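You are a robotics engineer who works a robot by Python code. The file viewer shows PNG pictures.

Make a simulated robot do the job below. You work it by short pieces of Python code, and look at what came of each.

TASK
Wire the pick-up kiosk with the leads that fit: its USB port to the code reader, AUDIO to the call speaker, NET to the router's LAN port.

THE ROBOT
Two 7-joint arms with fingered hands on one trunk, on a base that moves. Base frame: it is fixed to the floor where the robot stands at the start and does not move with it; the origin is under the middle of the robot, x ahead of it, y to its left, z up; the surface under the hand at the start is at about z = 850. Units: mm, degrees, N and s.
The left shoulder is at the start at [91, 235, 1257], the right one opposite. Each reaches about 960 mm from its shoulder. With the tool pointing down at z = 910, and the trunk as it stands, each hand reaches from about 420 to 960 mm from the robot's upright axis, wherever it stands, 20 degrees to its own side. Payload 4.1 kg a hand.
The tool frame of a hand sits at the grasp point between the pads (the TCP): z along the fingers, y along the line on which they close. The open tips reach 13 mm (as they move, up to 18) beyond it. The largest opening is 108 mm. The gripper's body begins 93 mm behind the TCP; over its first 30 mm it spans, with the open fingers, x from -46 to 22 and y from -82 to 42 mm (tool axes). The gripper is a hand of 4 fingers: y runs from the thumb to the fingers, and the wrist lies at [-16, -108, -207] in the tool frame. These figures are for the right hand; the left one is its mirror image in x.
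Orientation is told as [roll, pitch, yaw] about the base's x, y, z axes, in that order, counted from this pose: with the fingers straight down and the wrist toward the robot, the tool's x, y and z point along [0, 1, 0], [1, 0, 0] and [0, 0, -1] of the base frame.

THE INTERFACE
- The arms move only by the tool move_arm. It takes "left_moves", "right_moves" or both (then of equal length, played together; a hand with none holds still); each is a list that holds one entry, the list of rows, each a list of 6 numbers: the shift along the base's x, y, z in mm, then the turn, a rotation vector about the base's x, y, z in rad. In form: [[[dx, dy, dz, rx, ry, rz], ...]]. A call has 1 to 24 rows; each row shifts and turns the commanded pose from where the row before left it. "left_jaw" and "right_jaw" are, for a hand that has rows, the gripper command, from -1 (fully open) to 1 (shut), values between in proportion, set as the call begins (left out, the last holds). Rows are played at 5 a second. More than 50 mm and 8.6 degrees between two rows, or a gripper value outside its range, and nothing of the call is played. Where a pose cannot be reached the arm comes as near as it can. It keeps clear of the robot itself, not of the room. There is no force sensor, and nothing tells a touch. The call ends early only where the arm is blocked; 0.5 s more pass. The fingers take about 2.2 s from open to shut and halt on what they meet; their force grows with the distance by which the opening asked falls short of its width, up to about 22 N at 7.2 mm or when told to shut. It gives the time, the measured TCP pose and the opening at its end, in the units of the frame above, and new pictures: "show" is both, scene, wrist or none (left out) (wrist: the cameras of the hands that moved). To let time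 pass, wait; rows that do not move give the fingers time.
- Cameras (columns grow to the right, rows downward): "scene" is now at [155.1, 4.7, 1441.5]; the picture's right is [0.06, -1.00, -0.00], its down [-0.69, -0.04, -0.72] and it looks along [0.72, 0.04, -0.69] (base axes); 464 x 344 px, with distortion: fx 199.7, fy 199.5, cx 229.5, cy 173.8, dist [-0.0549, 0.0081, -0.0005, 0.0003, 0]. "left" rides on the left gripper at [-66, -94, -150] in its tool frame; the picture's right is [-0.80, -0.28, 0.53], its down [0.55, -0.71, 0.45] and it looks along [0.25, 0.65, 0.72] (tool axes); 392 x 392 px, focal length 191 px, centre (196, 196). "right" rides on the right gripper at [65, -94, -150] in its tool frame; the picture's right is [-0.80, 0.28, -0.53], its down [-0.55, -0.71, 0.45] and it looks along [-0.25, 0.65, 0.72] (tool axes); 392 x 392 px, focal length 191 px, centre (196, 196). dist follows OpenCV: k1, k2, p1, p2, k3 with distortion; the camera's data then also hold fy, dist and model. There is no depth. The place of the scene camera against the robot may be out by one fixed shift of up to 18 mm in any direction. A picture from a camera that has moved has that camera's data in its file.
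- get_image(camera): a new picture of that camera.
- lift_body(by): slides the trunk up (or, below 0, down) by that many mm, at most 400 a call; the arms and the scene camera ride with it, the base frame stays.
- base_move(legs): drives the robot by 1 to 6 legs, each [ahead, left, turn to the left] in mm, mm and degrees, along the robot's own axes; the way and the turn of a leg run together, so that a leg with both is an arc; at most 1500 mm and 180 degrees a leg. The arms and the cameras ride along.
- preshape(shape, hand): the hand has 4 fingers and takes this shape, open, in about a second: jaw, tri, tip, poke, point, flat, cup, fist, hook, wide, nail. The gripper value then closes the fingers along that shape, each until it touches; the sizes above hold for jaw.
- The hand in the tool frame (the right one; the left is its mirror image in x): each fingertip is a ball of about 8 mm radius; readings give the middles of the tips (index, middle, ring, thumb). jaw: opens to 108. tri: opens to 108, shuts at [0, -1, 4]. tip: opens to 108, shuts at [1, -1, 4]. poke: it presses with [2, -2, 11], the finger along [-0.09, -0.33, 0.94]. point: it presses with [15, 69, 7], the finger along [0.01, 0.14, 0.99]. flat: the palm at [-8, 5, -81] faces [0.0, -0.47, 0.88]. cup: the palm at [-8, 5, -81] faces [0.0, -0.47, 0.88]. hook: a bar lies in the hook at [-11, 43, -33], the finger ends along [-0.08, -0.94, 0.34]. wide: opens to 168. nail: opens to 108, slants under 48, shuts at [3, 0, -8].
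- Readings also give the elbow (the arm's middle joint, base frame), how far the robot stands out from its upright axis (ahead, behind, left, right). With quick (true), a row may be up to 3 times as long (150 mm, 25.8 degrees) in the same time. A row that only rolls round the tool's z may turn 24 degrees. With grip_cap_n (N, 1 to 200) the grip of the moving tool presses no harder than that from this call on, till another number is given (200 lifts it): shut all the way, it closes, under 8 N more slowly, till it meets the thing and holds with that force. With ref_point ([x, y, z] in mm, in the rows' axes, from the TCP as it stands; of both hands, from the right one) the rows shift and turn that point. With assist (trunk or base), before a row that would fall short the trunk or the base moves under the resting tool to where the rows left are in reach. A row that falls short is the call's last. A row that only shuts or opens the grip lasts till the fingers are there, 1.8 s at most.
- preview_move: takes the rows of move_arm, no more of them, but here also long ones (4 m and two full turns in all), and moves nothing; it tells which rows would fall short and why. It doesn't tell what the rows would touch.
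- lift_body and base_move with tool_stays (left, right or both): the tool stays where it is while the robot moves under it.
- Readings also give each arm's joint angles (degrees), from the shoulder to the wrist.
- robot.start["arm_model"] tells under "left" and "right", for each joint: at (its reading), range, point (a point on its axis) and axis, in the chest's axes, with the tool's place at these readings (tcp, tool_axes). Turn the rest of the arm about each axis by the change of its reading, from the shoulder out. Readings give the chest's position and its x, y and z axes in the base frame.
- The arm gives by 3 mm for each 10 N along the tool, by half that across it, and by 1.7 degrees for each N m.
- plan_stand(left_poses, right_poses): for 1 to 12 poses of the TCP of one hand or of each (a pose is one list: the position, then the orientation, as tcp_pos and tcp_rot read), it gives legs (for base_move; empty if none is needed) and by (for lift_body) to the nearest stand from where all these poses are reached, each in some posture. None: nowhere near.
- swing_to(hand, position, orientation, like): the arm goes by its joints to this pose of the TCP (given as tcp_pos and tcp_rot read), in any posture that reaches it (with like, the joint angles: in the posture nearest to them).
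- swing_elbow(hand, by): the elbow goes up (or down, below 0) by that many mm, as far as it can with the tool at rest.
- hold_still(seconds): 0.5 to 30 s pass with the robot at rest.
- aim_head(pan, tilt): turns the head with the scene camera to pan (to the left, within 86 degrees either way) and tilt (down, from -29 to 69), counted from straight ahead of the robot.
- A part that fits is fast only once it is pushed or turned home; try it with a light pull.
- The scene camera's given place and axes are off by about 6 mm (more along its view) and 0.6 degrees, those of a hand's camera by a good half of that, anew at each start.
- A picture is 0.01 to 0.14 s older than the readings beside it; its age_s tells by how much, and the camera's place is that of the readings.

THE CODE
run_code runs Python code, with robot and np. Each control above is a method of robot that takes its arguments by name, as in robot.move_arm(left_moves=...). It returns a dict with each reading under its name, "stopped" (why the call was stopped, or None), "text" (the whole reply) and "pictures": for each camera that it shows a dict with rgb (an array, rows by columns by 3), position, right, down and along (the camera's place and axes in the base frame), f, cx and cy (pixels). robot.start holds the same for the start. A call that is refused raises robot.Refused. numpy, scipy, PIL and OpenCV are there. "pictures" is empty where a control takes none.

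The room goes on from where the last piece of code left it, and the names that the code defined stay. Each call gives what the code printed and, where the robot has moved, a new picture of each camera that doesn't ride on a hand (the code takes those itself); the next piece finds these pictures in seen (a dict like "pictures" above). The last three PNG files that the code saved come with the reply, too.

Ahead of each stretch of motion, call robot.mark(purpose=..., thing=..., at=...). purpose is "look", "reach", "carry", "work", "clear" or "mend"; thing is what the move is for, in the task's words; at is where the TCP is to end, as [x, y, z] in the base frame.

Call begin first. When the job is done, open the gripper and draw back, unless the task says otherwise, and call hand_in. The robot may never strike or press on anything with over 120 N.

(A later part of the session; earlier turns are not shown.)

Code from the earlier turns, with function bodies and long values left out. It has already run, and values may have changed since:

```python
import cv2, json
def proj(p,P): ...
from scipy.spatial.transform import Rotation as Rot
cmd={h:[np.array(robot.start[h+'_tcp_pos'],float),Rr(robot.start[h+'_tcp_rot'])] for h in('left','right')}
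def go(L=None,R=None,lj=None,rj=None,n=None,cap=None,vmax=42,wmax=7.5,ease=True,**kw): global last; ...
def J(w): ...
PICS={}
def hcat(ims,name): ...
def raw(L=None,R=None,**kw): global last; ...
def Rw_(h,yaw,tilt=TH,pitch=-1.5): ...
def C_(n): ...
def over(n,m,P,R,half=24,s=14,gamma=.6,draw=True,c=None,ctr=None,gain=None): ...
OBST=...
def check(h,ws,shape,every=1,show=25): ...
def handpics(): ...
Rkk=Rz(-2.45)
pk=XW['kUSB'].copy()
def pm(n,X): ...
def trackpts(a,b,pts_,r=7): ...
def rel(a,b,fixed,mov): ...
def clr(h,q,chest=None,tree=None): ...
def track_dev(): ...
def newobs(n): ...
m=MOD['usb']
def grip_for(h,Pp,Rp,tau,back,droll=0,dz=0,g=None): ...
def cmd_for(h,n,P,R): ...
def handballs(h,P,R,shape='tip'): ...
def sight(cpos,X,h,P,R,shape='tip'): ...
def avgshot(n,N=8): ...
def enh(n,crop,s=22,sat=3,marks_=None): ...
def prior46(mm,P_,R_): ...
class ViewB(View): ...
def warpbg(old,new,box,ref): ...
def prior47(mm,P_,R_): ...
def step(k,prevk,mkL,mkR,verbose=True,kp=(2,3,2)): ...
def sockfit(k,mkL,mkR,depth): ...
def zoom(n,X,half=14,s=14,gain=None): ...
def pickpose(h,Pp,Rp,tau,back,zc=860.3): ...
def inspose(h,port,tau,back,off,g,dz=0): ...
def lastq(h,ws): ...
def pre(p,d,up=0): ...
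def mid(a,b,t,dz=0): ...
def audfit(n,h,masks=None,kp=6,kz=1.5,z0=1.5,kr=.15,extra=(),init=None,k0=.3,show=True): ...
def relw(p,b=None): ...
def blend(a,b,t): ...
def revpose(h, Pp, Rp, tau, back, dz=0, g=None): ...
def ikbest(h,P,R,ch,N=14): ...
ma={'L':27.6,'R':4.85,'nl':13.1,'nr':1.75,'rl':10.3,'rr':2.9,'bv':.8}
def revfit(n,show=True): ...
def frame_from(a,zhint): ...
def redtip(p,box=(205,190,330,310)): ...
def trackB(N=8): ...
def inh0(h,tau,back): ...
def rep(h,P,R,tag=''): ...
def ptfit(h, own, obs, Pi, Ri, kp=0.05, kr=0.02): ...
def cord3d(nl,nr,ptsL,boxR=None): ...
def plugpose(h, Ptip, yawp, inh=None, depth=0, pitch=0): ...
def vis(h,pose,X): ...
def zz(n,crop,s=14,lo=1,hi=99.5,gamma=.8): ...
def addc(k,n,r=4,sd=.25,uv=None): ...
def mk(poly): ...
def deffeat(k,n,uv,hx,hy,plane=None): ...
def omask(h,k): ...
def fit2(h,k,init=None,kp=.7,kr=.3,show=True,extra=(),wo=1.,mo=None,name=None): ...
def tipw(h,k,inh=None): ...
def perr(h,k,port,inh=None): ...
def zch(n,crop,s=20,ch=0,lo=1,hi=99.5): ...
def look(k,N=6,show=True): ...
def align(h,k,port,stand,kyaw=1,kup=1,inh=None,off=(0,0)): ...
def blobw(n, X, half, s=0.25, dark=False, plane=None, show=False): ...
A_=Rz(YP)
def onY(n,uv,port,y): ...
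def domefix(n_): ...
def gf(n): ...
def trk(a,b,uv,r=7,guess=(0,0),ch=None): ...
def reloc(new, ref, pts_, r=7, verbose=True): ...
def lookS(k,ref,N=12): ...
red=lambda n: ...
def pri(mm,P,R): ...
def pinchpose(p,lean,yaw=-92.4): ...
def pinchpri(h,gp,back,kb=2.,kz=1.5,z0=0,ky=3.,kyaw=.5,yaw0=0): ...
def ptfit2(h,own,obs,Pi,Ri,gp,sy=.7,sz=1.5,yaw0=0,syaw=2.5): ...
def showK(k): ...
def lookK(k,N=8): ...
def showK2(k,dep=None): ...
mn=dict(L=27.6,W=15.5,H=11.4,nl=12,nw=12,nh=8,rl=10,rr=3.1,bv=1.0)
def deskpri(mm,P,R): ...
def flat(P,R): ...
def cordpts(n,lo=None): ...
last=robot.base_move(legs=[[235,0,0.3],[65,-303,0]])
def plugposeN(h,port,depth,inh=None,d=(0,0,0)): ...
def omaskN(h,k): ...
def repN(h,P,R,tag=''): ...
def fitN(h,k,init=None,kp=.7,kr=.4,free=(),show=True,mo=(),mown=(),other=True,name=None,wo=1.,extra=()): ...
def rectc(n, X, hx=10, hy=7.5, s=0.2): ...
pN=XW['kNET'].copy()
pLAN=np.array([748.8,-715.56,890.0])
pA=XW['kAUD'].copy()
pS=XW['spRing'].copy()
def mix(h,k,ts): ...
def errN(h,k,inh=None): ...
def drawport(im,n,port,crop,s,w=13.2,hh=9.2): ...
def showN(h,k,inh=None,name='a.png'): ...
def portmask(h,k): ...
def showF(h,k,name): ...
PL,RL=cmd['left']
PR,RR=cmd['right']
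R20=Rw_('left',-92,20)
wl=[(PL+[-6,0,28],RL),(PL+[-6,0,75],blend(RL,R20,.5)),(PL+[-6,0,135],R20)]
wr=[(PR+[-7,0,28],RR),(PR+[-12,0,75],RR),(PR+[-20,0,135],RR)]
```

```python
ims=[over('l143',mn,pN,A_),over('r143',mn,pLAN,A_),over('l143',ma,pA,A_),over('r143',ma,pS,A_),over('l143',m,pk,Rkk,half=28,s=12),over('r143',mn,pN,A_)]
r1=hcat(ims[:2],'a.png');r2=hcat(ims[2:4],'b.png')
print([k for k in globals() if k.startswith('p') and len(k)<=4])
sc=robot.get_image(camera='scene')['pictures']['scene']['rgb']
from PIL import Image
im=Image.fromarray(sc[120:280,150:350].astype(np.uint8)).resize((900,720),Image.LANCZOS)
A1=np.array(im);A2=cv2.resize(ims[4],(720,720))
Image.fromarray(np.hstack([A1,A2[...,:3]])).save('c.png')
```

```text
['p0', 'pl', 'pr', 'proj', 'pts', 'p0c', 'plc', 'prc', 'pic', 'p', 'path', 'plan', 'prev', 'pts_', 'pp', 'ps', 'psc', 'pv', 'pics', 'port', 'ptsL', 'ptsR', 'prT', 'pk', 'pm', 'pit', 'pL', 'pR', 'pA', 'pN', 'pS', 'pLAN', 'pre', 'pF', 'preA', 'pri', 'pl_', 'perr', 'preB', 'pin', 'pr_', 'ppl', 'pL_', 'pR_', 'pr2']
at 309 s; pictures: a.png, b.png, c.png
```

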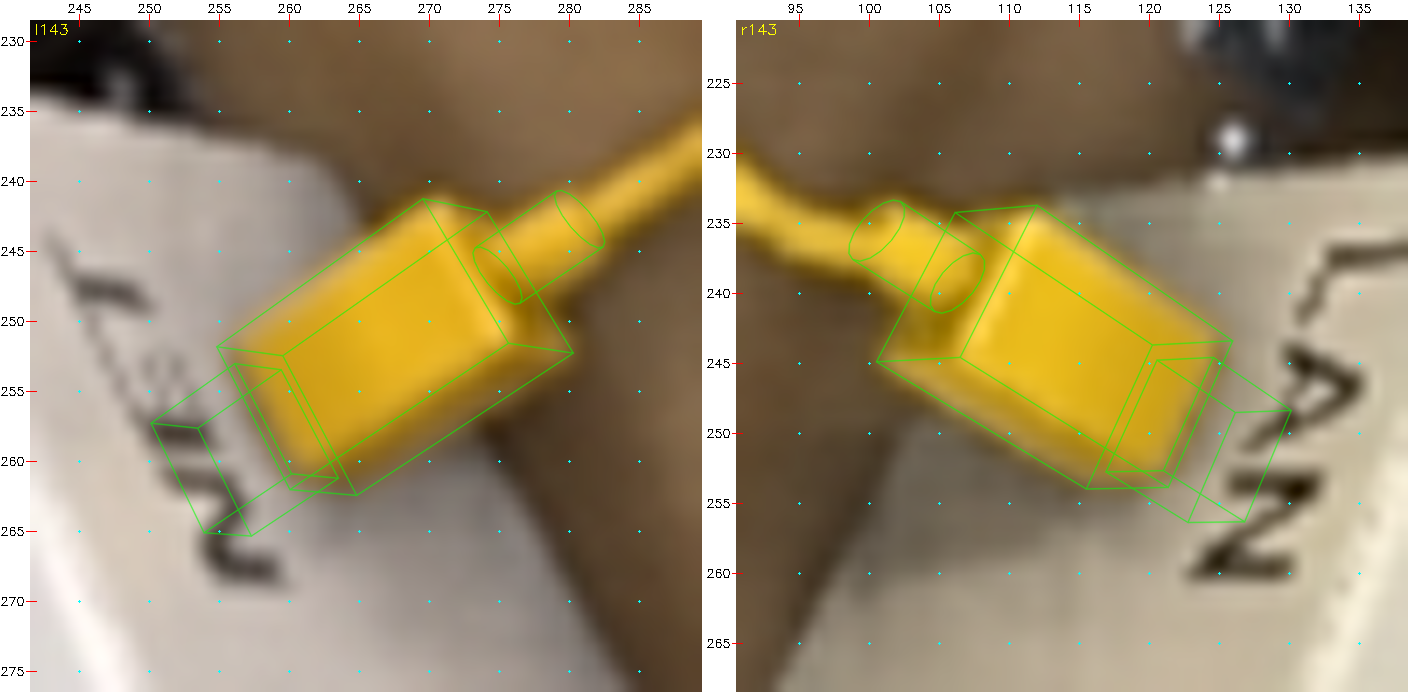

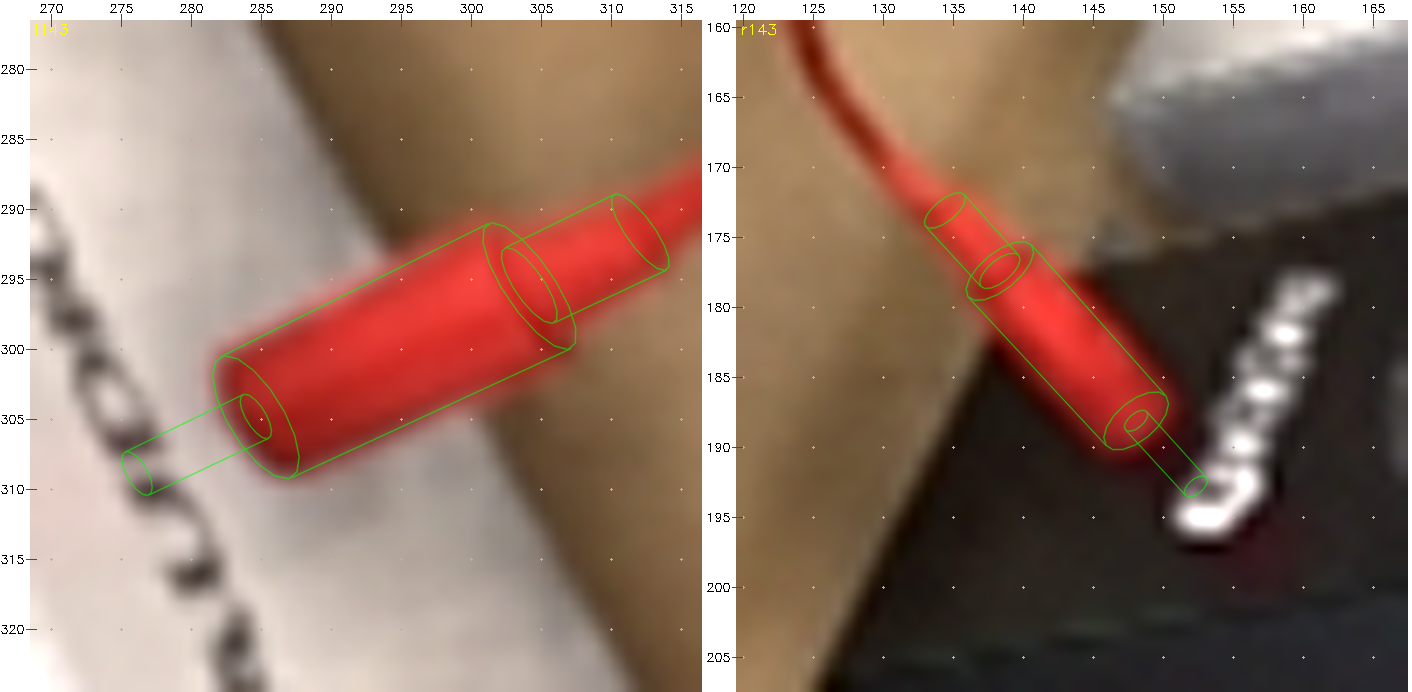

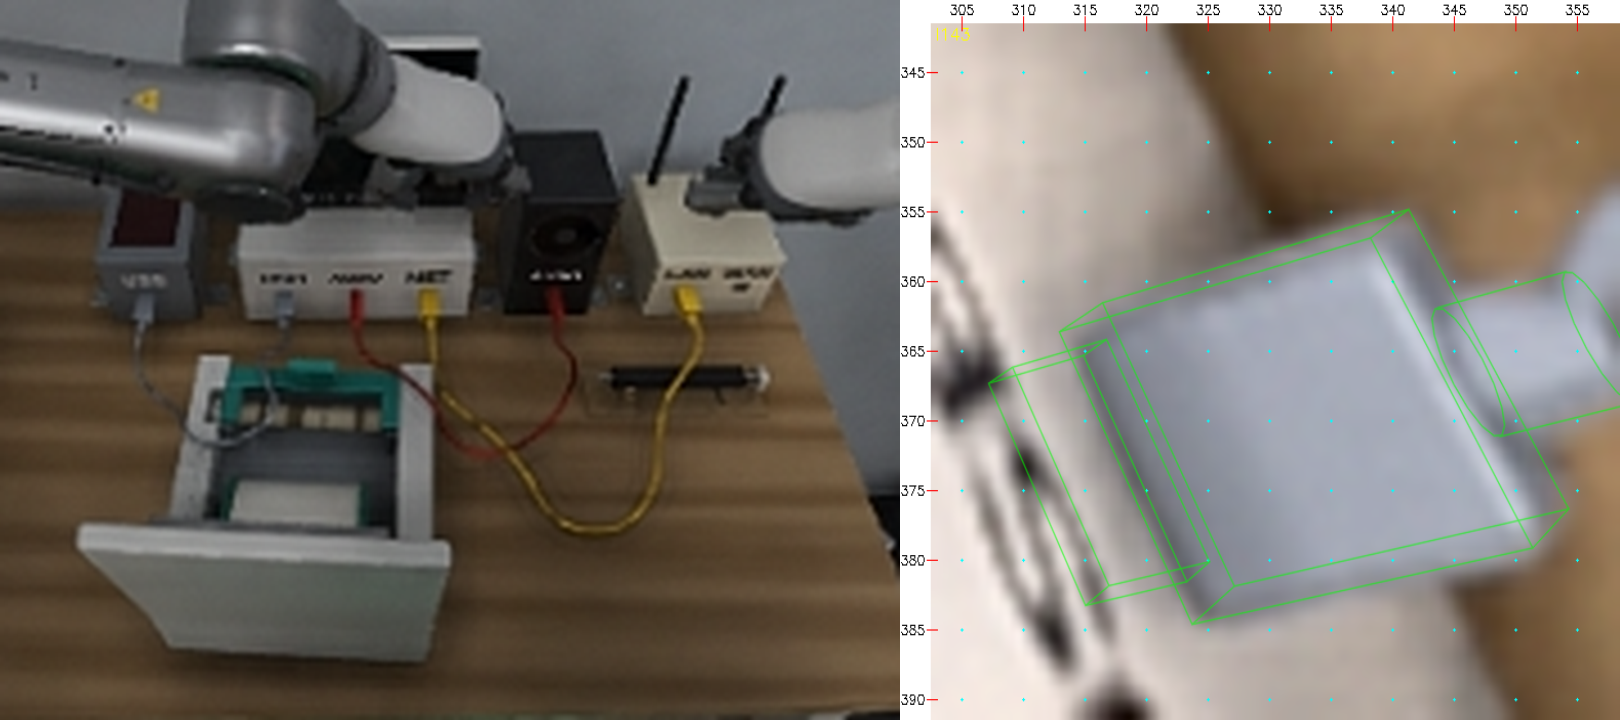

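```python
print(list(PICS.keys())[:60])
print({k:(np.round(T.data.min(0)),np.round(T.data.max(0))) for k,T in OBST.items()})
PL,RL=cmd['left'];PR,RR=cmd['right']
wl=[(PL+[-25,0,60],RL),(PL+[-70,10,120],RL)]
wr=[(PR+[-45,0,45],RR),(PR+[-110,0,90],RR)]
check('left',wl,'nail',show=120);check('right',wr,'nail',show=120)
```

```text
['k0', 'k1', 'r0', 'l0', 's1', 'l1', 'r1', 's2', 's3', 's4', 'l2', 'r2', 'l3', 'r3', 'l4', 'r4', 'l5', 'r5', 'r6', 'l7', 'r7', 'l8', 'r8', 'l9', 'r9', 'l10', 'r10', 'l11', 'r11', 'l12', 'r12', 'l13', 'r13', 'l14', 'r14', 'l14b', 'r14b', 'l15', 'r15', 'l16', 'r16', 'l17', 'r17', 'l18', 'r18', 'l19', 'r19', 'l20', 'r20', 'l21', 'r21', 'l22', 'r22', 'l23', 'r23', 'l24', 'r24', 'l25', 'r25', 'l26']
{'kiosk': (array([ 756., -535.,  853.]), array([ 875., -334., 1086.])), 'speaker': (array([ 754., -638.,  853.]), array([ 842., -563., 1001.])), 'reader': (array([ 767., -294.,  853.]), array([ 870., -213.,  935.])), 'router': (array([ 750., -803.,  853.]), array([ 844., -685.,  935.])), 'roller': (array([ 651., -765.,  853.]), array([ 681., -624.,  886.])), 'printer': (array([ 463., -485.,  853.]), array([ 679., -286.,  968.])), 'lid': (array([ 436., -461.,  900.]), array([ 490., -278., 1104.]))}
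0 [ 730. -493. 1041.] e 0 m 33 lid 116 ez [ 575.  -51. 1256.] {'kiosk': (98, 6), 'speaker': (72, 1)}
1 [ 716. -493. 1073.] e 0 m 29 lid 130 ez [ 572.  -48. 1247.] {'speaker': (100, 0)}
2 [ 698. -492. 1103.] e 0 m 25 lid 143 ez [ 573.  -44. 1261.] {}
3 [ 677. -486. 1131.] e 0 m 20 lid 158 ez [ 573.  -36. 1279.] {}
4 [ 666. -483. 1142.] e 0 m 17 lid 164 ez [ 573.  -32. 1286.] {}
0 [ 703. -716. 1038.] e 0 m 28 lid 307 ez [  359. -1005.  1375.] {'speaker': (87, 1), 'router': (114, 0)}
1 [ 677. -716. 1063.] e 0 m 29 lid 306 ez [  327. -1017.  1366.] {'speaker': (117, 0)}
2 [ 649. -716. 1085.] e 0 m 25 lid 306 ez [  297. -1025.  1368.] {}
3 [ 620. -716. 1105.] e 0 m 21 lid 308 ez [  265. -1030.  1370.] {}
4 [ 606. -716. 1113.] e 0 m 20 lid 310 ez [  248. -1033.  1359.] {}
at 309 s; pictures: none, as the robot has not moved
```

```python
now=robot.get_image(camera='scene')['pictures']['scene']
for k in ['k0','k1','s1','s2','s3','s4']:
    p_=PICS[k];print(k,p_.get('cam'),np.round(p_['position']),np.round(p_['along'],2))
print('now',np.round(now['position']),np.round(now['along'],2))
def ortho(p_,z,x0=380,x1=860,y0=-600,y1=-160,s=1.6):
    xs=np.arange(x1,x0,-1/s);ys=np.arange(y1,y0,-1/s)
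    X,Y=np.meshgrid(xs,ys,indexing='ij')
    uv=proj(p_,np.c_[X.ravel(),Y.ravel(),np.full(X.size,z)]).reshape(*X.shape,2).astype(np.float32)
    im=cv2.remap(np.ascontiguousarray(p_['rgb']).astype(np.uint8),uv[...,0],uv[...,1],cv2.INTER_CUBIC)
    im=(255*(im/255.)**.75).astype(np.uint8)
    for x in range(400,860,50):
        r_=int((x1-x)*s);cv2.line(im,(0,r_),(14,r_),(0,255,0),1);cv2.putText(im,str(x),(16,r_+4),0,.4,(0,255,0),1)
        for y in range(-550,-160,50): cv2.circle(im,(int((y1-y)*s),r_),1,(0,255,255),-1)
    for y in range(-550,-160,50):cv2.putText(im,str(y),(int((y1-y)*s)-16,12),0,.4,(0,255,0),1)
    return im
Image.fromarray(np.hstack([ortho(PICS['s3'],923),ortho(now,923)])).save('a.png')
Image.fromarray(np.hstack([ortho(PICS['s1'],923),ortho(PICS['s2'],923)])).save('b.png')
```

```text
k0 right [ 524. -366. 1351.] [ 0.7 -0.2 -0.7]
k1 right [ 555. -515. 1175.] [ 0.7 -0.2 -0.7]
s1 scene [ 155.    4. 1441.] [ 0.7  0.  -0.7]
s2 scene [ 155.    4. 1446.] [ 0.7  0.  -0.7]
s3 scene [ 129.  -68. 1445.] [ 0.5 -0.5 -0.7]
s4 None [ 130. -187. 1445.] [ 0.5 -0.5 -0.7]
now [ 280. -421. 1505.] [ 0.7 -0.  -0.8]
at 309 s; pictures: a.png, b.png
```

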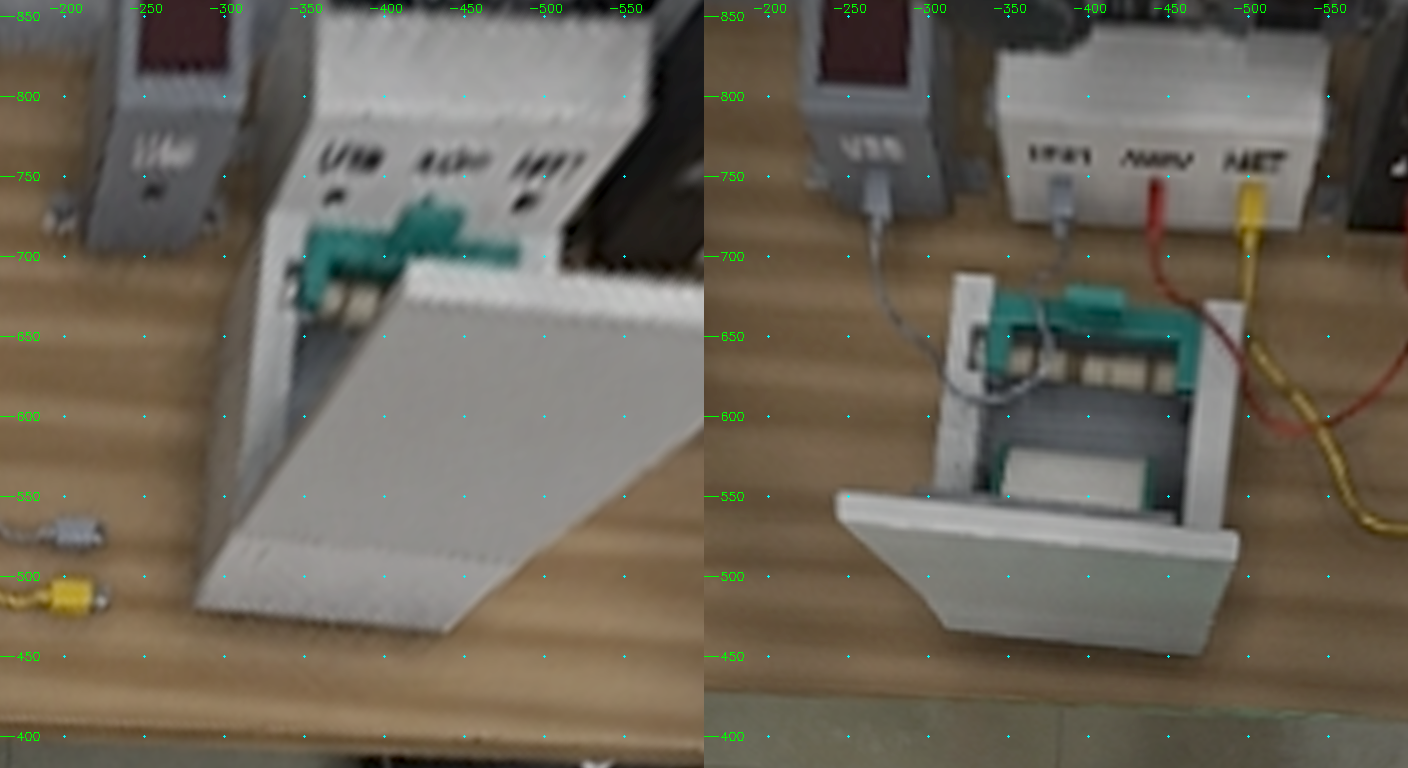

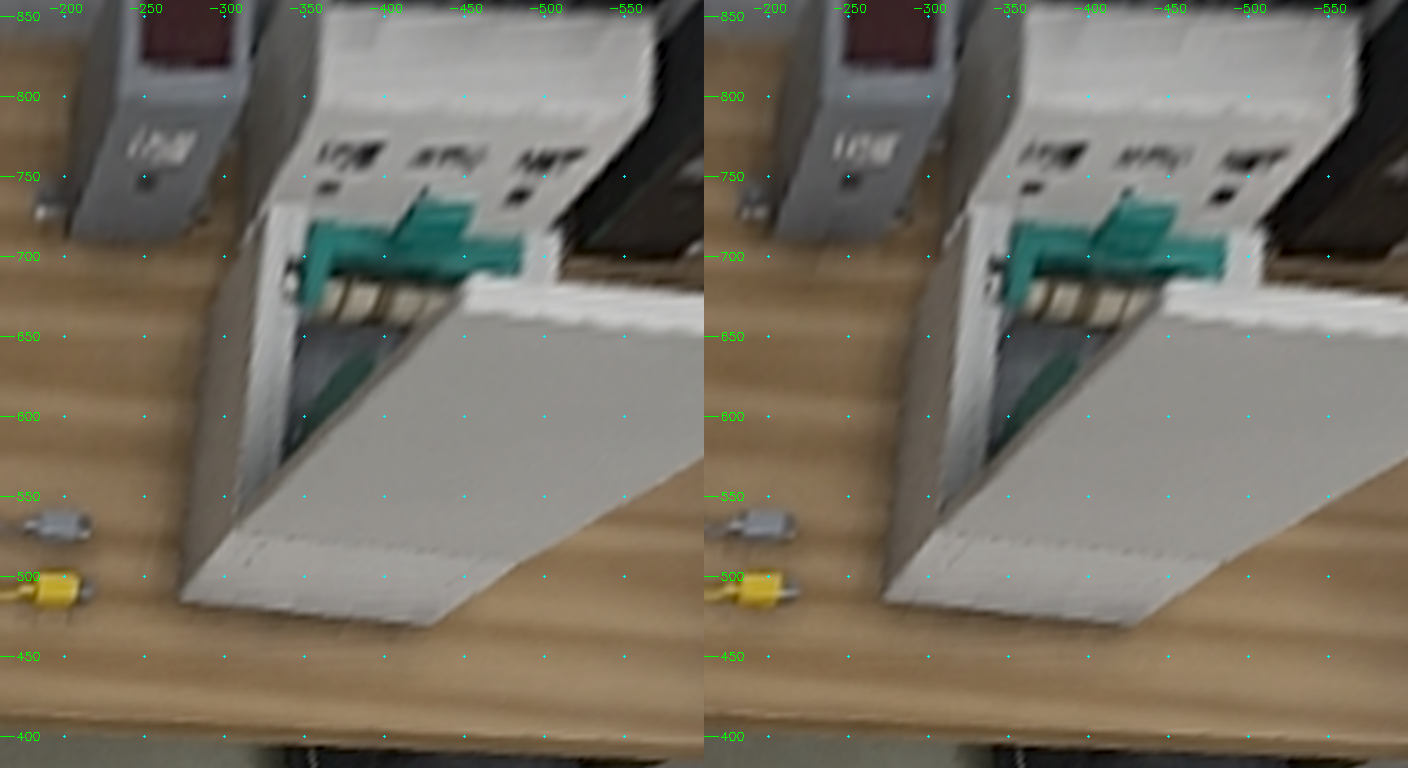

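```python
res=[]
for n_,p_ in PICS.items():
    if p_.get('cam') not in('left','right'):continue
    try:c=C_(n_)
    except Exception as e:continue
    Q=np.array([[700,-310,923],[690,-490,923]])
    d=(Q-c['position'])@c['along'];uv=proj(c,Q)
    ok=[(d[i]>30) and (10<uv[i,0]<382) and (10<uv[i,1]<382) for i in range(2)]
    if any(ok) and c['position'][2]>990:res.append((n_,np.round(c['position']).astype(int).tolist(),[uv[i].round().astype(int).tolist() if ok[i] else None for i in range(2)]))
for r_ in res:print(r_)
```

```text
('k0', [525, -368, 1350], [[92, 213], [162, 257]])
('k1', [555, -518, 1174], [None, [112, 198]])
('r0', [407, -250, 1364], [[159, 204], [210, 239]])
('r1', [554, -466, 1203], [[19, 143], [133, 221]])
('r2', [481, -82, 1106], [[219, 216], [256, 267]])
('r3', [476, -92, 1000], [[273, 194], [304, 257]])
('r8', [496, -88, 1026], [[253, 209], [288, 267]])
('l9', [429, 133, 1164], [[172, 173], [165, 140]])
('l10', [605, -44, 1164], [[235, 160], [209, 116]])
('r10', [648, -362, 1164], [[48, 244], None])
('l11', [617, -126, 1065], [[212, 166], [185, 105]])
('r11', [633, -465, 1122], [[129, 175], None])
('l12', [628, -155, 998], [[175, 156], [157, 89]])
('r12', [634, -465, 1122], [[129, 175], None])
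('l13', [628, -151, 999], [[175, 155], [158, 89]])
('r13', [633, -466, 1122], [[130, 175], None])
('l14', [633, -150, 1000], [[178, 151], [159, 87]])
('r14', [632, -466, 1122], [[130, 176], None])
('l14b', [633, -150, 1000], [[178, 151], [159, 87]])
('r14b', [632, -466, 1122], [[130, 176], None])
('l15', [633, -149, 998], [[178, 150], [158, 87]])
('r15', [632, -466, 1123], [[130, 176], None])
('r16', [633, -466, 1123], [[130, 175], None])
('r17', [632, -466, 1122], [[130, 176], None])
('r18', [633, -465, 1123], [[130, 176], None])
('r19', [632, -466, 1122], [[130, 176], None])
('r20', [632, -465, 1123], [[130, 176], None])
('r21', [633, -466, 1122], [[130, 175], None])
('r22', [633, -466, 1122], [[130, 175], None])
('l23', [601, -115, 1092], [[209, 173], [183, 114]])
('r23', [633, -466, 1122], [[130, 175], None])
('l24', [600, -116, 1091], [[208, 173], [182, 113]])
('r24', [633, -465, 1122], [[130, 175], None])
('l25', [602, -116, 1091], [[209, 173], [183, 113]])
('r25', [580, -534, 1089], [[91, 23], [114, 182]])
('l26', [601, -116, 1091], [[209, 173], [183, 113]])
('r26', [636, -497, 1054], [[85, 21], [77, 239]])
('r27', [635, -497, 1052], [[86, 20], [80, 239]])
('r28', [622, -501, 1100], [[98, 80], [93, 245]])
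('r29', [643, -528, 1070], [[108, 60], [77, 223]])
('r30', [643, -528, 1069], [[109, 59], [77, 223]])
('r31', [645, -523, 1073], [[111, 56], [77, 223]])
('l32', [602, -116, 1091], [[209, 173], [183, 113]])
('r32', [639, -523, 1105], [[104, 80], [72, 231]])
('l33', [602, -116, 1091], [[209, 173], [183, 113]])
('r33', [625, -461, 1126], [[145, 191], [28, 363]])
('l34', [602, -117, 1091], [[209, 173], [183, 113]])
('r34', [624, -458, 1045], [[190, 170], None])
('l35', [601, -116, 1091], [[209, 173], [183, 113]])
('r35', [711, -453, 1134], [[128, 182], None])
('l36', [601, -116, 1091], [[209, 173], [183, 113]])
('r36', [711, -453, 1134], [[128, 182], None])
('l37', [673, -229, 1065], [[226, 228], [174, 131]])
('r37', [646, -566, 1067], [[210, 125], [168, 228]])
('l38', [666, -227, 1065], [[219, 230], [171, 132]])
('r38', [636, -566, 1066], [[216, 129], [178, 233]])
('l39', [666, -227, 1065], [[219, 230], [171, 132]])
('r39', [636, -566, 1066], [[216, 129], [178, 233]])
('l40', [663, -227, 1065], [[216, 233], [169, 135]])
('r40', [633, -565, 1066], [[217, 131], [181, 235]])
('l41', [629, -224, 1066], [[186, 252], [153, 149]])
('r41', [599, -562, 1067], [[234, 145], [211, 253]])
('l42', [644, -162, 1114], [[217, 202], [185, 132]])
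('r42', [627, -509, 1100], [[190, 167], [122, 301]])
('l43', [644, -162, 1114], [[217, 202], [185, 132]])
('r43', [637, -503, 1040], [[178, 165], [198, 358]])
('l44', [644, -162, 1114], [[217, 202], [185, 132]])
('r44', [628, -493, 1009], [[188, 150], [258, 365]])
('l45', [644, -162, 1114], [[217, 202], [185, 132]])
('r45', [628, -493, 1010], [[188, 151], [256, 366]])
('l46', [645, -174, 1079], [[249, 204], [244, 120]])
('l47', [645, -174, 1079], [[249, 204], [244, 120]])
('l48', [645, -174, 1079], [[249, 204], [244, 120]])
('l49', [645, -174, 1079], [[249, 204], [244, 120]])
('l50', [644, -174, 1079], [[249, 204], [244, 121]])
('l51', [644, -174, 1079], [[249, 204], [244, 121]])
('l52', [645, -174, 1079], [[249, 204], [244, 120]])
('l53', [644, -174, 1079], [[249, 205], [244, 121]])
('l54', [645, -174, 1079], [[249, 204], [244, 120]])
('l55', [644, -174, 1079], [[249, 204], [244, 120]])
('l56', [645, -174, 1079], [[249, 204], [244, 120]])
('l57', [645, -174, 1079], [[249, 204], [244, 120]])
('l58', [644, -173, 1148], [[270, 233], [259, 149]])
('r58', [595, -458, 1034], [[169, 159], None])
('r59', [609, -255, 1188], [[87, 255], [149, 366]])
('r60', [321, 4, 1187], [[238, 278], [260, 336]])
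('l67', [279, 139, 1165], [[184, 167], [177, 132]])
('l99', [177, 102, 1174], [[165, 195], [161, 159]])
('l100', [620, -209, 1175], [[323, 196], [263, 114]])
('r100', [613, -544, 1174], [[118, 126], [34, 219]])
('l101', [600, -334, 1072], [None, [215, 187]])
('r101', [566, -677, 1054], [[215, 95], [189, 153]])
('l102', [611, -337, 1013], [None, [177, 165]])
('r102', [581, -683, 991], [[247, 84], [230, 137]])
('l103', [602, -331, 997], [None, [172, 164]])
('r103', [581, -683, 991], [[247, 84], [230, 137]])
('l104', [602, -331, 997], [None, [172, 164]])
('r104', [587, -689, 991], [[248, 89], [231, 138]])
('l105', [602, -331, 997], [None, [172, 164]])
('r105', [589, -690, 991], [[248, 87], [230, 136]])
('l106', [603, -332, 998], [None, [173, 164]])
('r106', [591, -689, 990], [[248, 85], [230, 134]])
('l107', [603, -332, 998], [None, [173, 164]])
('l108', [603, -332, 998], [None, [173, 164]])
('r108', [598, -689, 990], [[246, 82], [227, 129]])
('l109', [603, -332, 998], [None, [173, 164]])
('r109', [598, -689, 991], [[246, 82], [227, 129]])
('l110', [603, -332, 998], [None, [173, 164]])
('r110', [602, -689, 990], [[245, 79], [226, 125]])
('l111', [602, -332, 998], [None, [173, 165]])
('r111', [604, -690, 993], [[245, 79], [225, 125]])
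('l112', [602, -332, 996], [None, [171, 165]])
('r112', [602, -689, 992], [[246, 79], [226, 126]])
('l113', [634, -325, 1032], [None, [169, 166]])
('r113', [591, -690, 1020], [[232, 92], [207, 140]])
('l114', [634, -329, 1010], [None, [156, 150]])
('r114', [591, -690, 1020], [[232, 92], [208, 140]])
('l115', [634, -329, 1010], [None, [157, 151]])
('r115', [592, -690, 1020], [[232, 92], [208, 140]])
('l116', [597, -334, 996], [None, [168, 169]])
('r116', [592, -690, 1020], [[232, 92], [207, 140]])
('l117', [597, -333, 995], [None, [173, 166]])
('r117', [592, -690, 1020], [[232, 92], [208, 140]])
('l118', [603, -333, 997], [None, [177, 162]])
('r118', [591, -690, 1020], [[232, 92], [208, 140]])
('l119', [604, -332, 994], [None, [175, 161]])
('r119', [591, -691, 1020], [[232, 92], [208, 141]])
('r120', [591, -690, 1020], [[232, 92], [207, 140]])
('r121', [591, -690, 1020], [[232, 92], [208, 141]])
('r122', [592, -690, 1020], [[232, 92], [207, 141]])
('r123', [592, -690, 1019], [[233, 92], [208, 140]])
('r124', [656, -353, 1251], [None, [71, 281]])
('r125', [365, -84, 1251], [[176, 181], [208, 222]])
('r126', [425, -62, 1009], [[267, 184], [292, 240]])
('l132', [328, 115, 1216], [[194, 181], [184, 146]])
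('r132', [327, -270, 1221], [[137, 348], None])
('l133', [625, -186, 1215], [[336, 182], [276, 111]])
('r133', [628, -569, 1220], [[103, 124], [18, 200]])
('l134', [596, -390, 1031], [None, [231, 213]])
('r134', [571, -799, 1033], [[213, 71], [199, 105]])
('l143', [625, -395, 1137], [None, [287, 225]])
('r143', [570, -797, 1112], [[182, 79], [160, 116]])
at 309 s; pictures: none, as the robot has not moved
```

```python
def ortho2(n_,z=923,x0=600,x1=790,y0=-530,y1=-290,s=2.6):
    p_=C_(n_)
    xs=np.arange(x1,x0,-1/s);ys=np.arange(y1,y0,-1/s)
    X,Y=np.meshgrid(xs,ys,indexing='ij');Q=np.c_[X.ravel(),Y.ravel(),np.full(X.size,z)]
    uv=proj(p_,Q);uv[(Q-p_['position'])@p_['along']<5]=-10
    uv=uv.reshape(*X.shape,2).astype(np.float32)
    im=cv2.remap(np.ascontiguousarray(p_['rgb']).astype(np.uint8),uv[...,0],uv[...,1],cv2.INTER_CUBIC)
    im=(255*(im/255.)**.7).astype(np.uint8)
    for x in range(x0,x1,20):
        r_=int((x1-x)*s);cv2.putText(im,str(x),(0,r_+4),0,.4,(0,255,0),1)
        for y in range(-520,y1,20): cv2.circle(im,(int((y1-y)*s),r_),1,(0,255,255),-1)
    for y in range(-520,y1,40):cv2.putText(im,str(y),(int((y1-y)*s)-16,12),0,.4,(0,255,0),1)
    cv2.putText(im,n_,(40,40),0,.7,(255,255,0),2)
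    return im
Image.fromarray(np.vstack([np.hstack([ortho2(k) for k in('r1','r28','l10')]),np.hstack([ortho2(k) for k in('l143','r143','l133')])])).save('a.png')
```

```text
at 309 s; pictures: a.png
```

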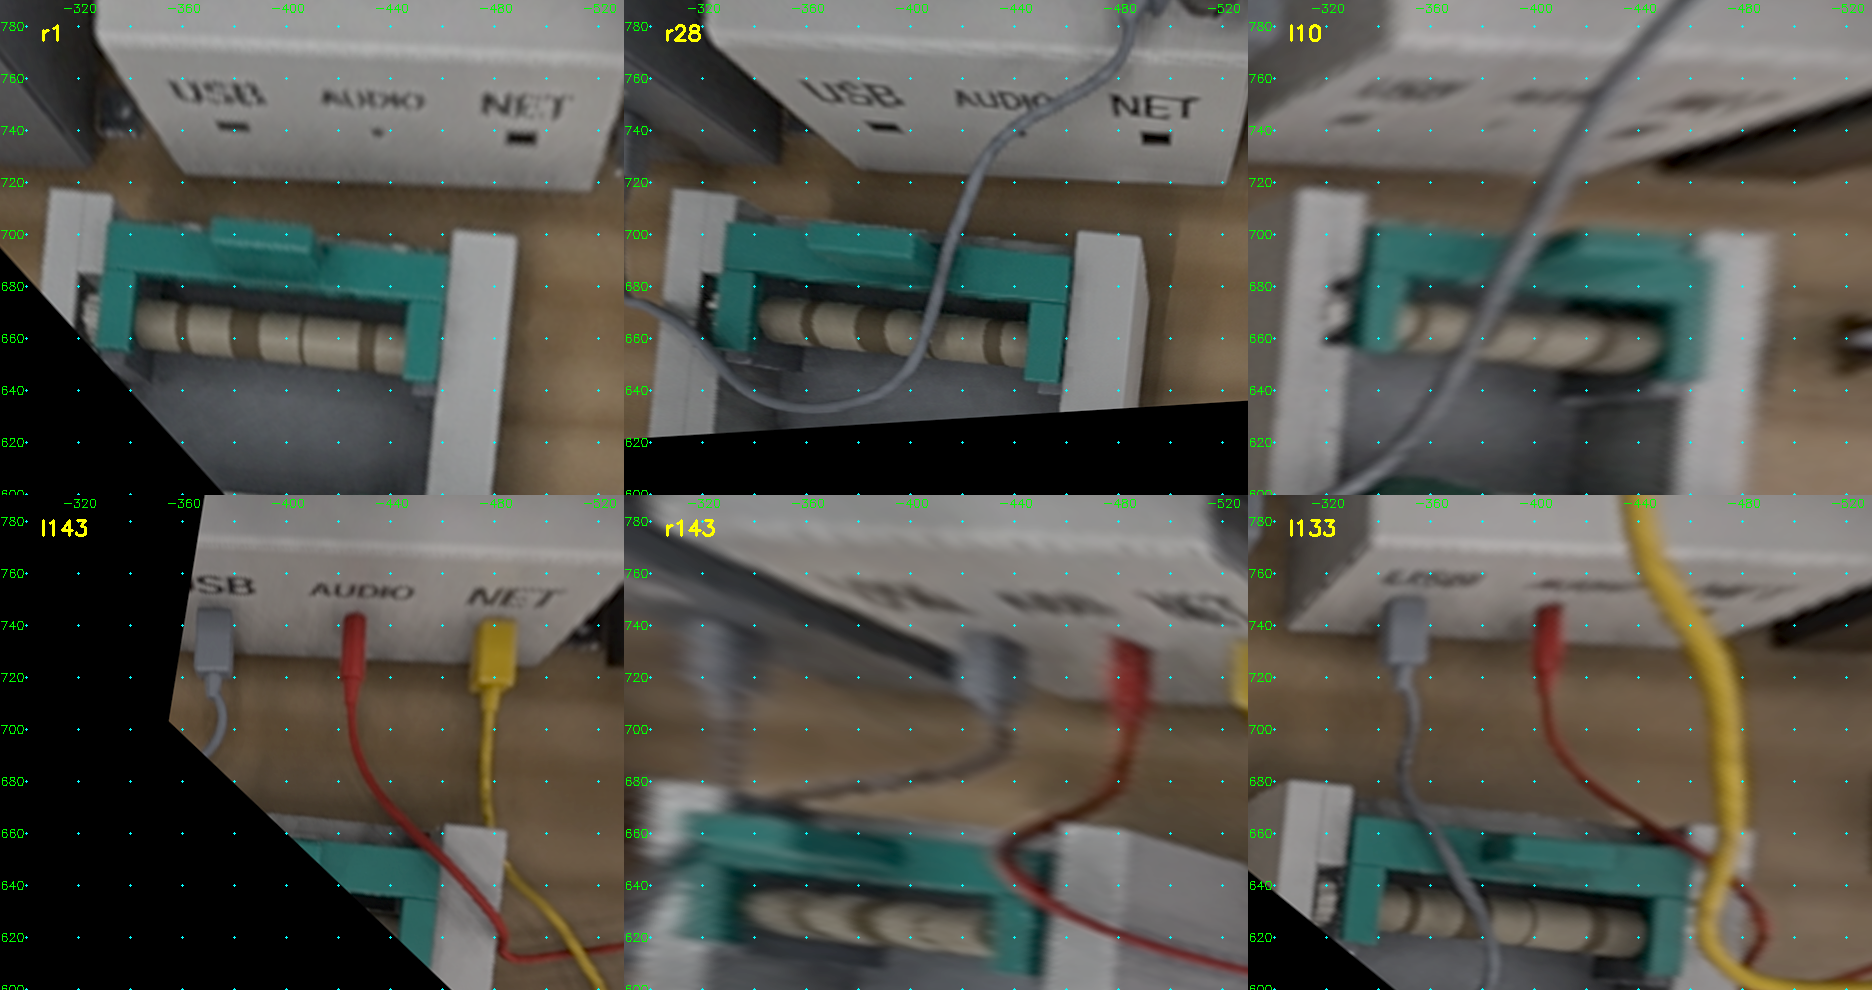

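```python
robot.mark(purpose='clear',thing='wired kiosk, speaker and router',at=[666,-483,1142])
go(L=wl,R=wr,lj=J(70),rj=J(70),vmax=32)
print(last['left_elbow'],last['right_elbow'])
look('144')
ims=[over('l144',mn,pN,A_,half=18,s=12),over('r144',mn,pLAN,A_,half=18,s=12),over('l144',ma,pA,A_,half=18,s=12),over('r144',ma,pS,A_,half=18,s=12)]
hcat(ims,'b.png')
sc=robot.get_image(camera='scene')['pictures']['scene']['rgb']
Image.fromarray(sc[120:290,90:360].astype(np.uint8)).resize((1350,850),Image.LANCZOS).save('c.png')
```

```text
left n 6 pos [ 663.9 -482.3 1141. ] rot [20.0, -1.4, -91.9] err [-1.9  1.  -1.4] [ 0.1 -0.   0.1] w 70.4
right n 6 pos [ 605.7 -715.6 1112.3] rot [-31.5, -4.4, 81.8] err [-0.  -0.1 -0.7] [0.  0.  0.2] w 70.2
[573.5, -24.5, 1369.9] [251.1, -1012.8, 1444.5]
['kLabU', 'kLabA', 'kLabN', 'scrT0', 'scrT1', 'scrT2', 'scrT3', 'spkU', 'spkS', 'spkB', 'spkA', 'spkN', 'spkIO', 'spkAU', 'rtW', 'rtA', 'rtN', 'rtWp', 'spkD', 'spkAA']
l144 20 dp [0.2 0.4 0.6] rms 0.88 tcp-cmd [-1.2  0.9 -0.7]
['kLabU', 'kLabA', 'kLabN', 'scrT0', 'scrT1', 'scrT2', 'scrT3', 'spkU', 'spkS', 'spkB', 'spkA', 'rtL', 'spkN', 'spkIO', 'spkAU', 'rtW', 'rtA', 'rtN', 'rtWp', 'spkD', 'spkO', 'spkAA']
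r144 22 dp [-0.  -1.1  0.4] rms 1.11 tcp-cmd [-0.9 -0.5  0.1]
at 310 s; pictures: scene, a.png, b.png, c.png
```

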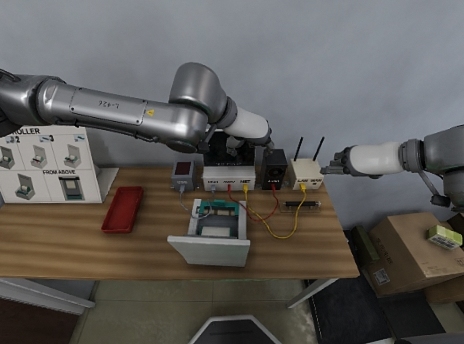

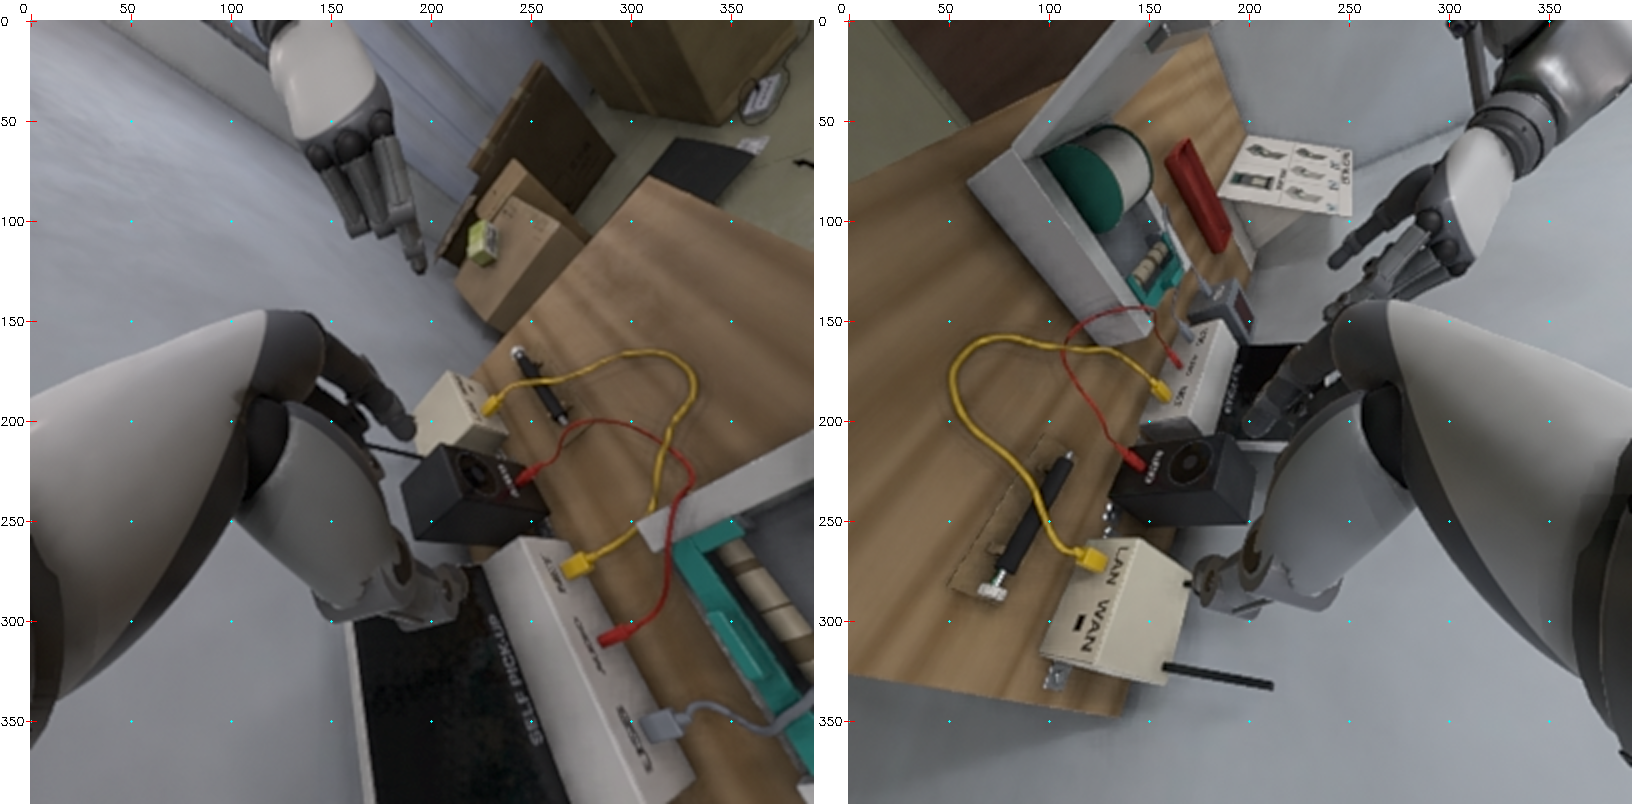

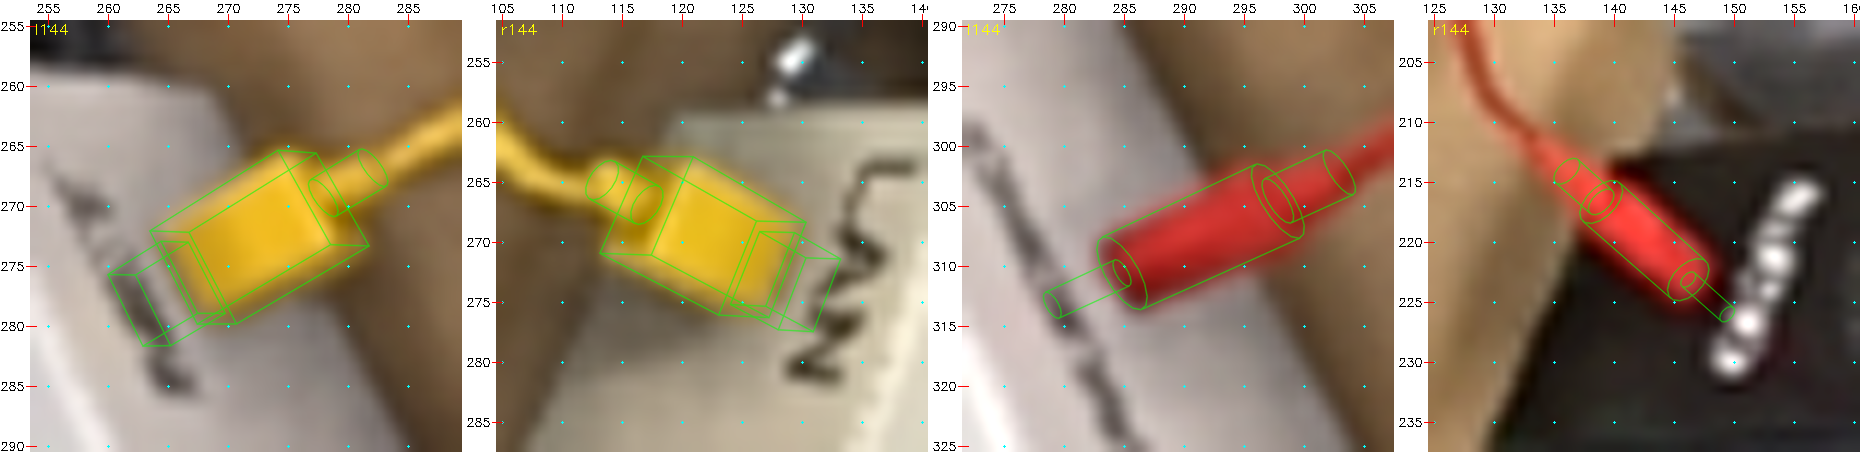

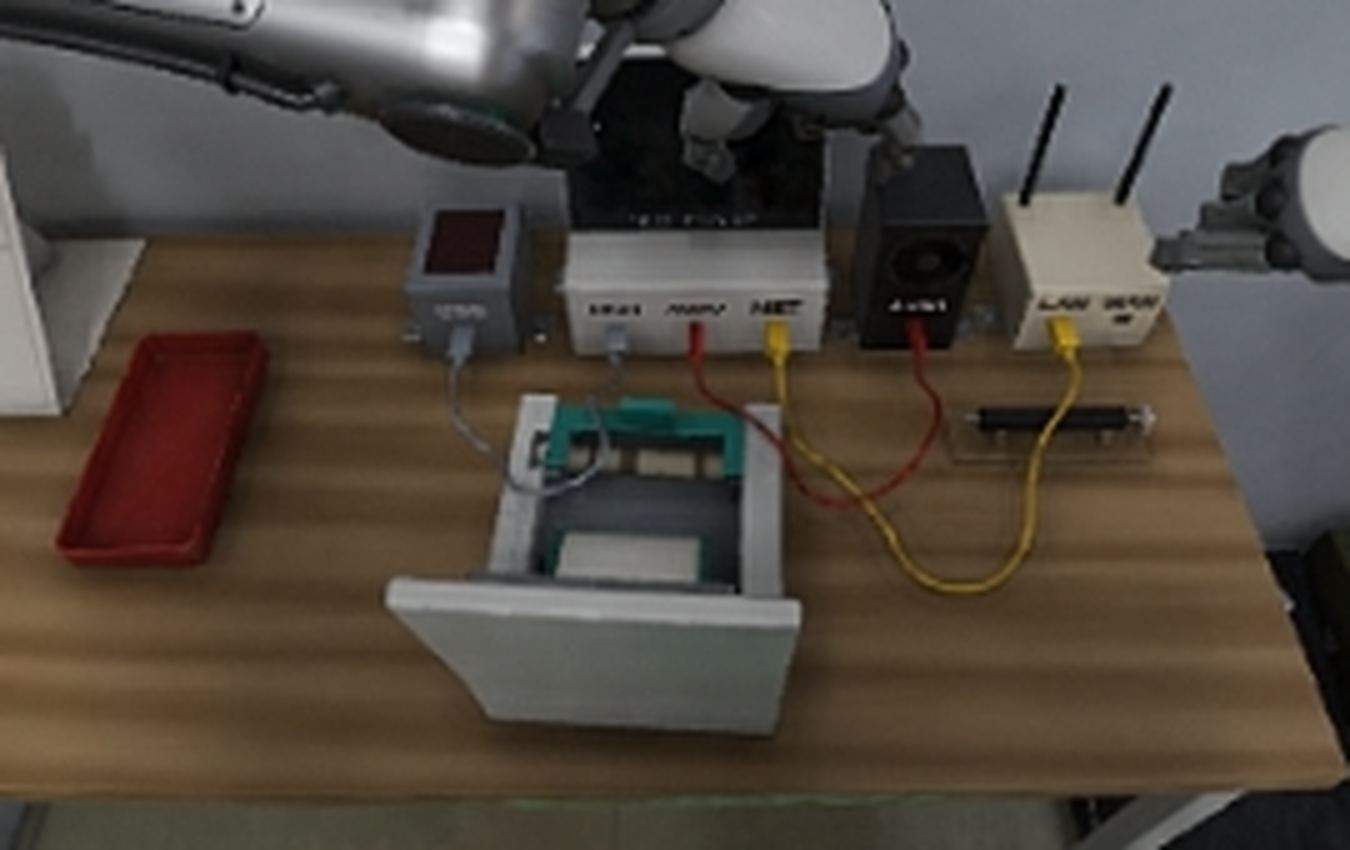

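Request:
hand_in()

```text
Handed in.
```

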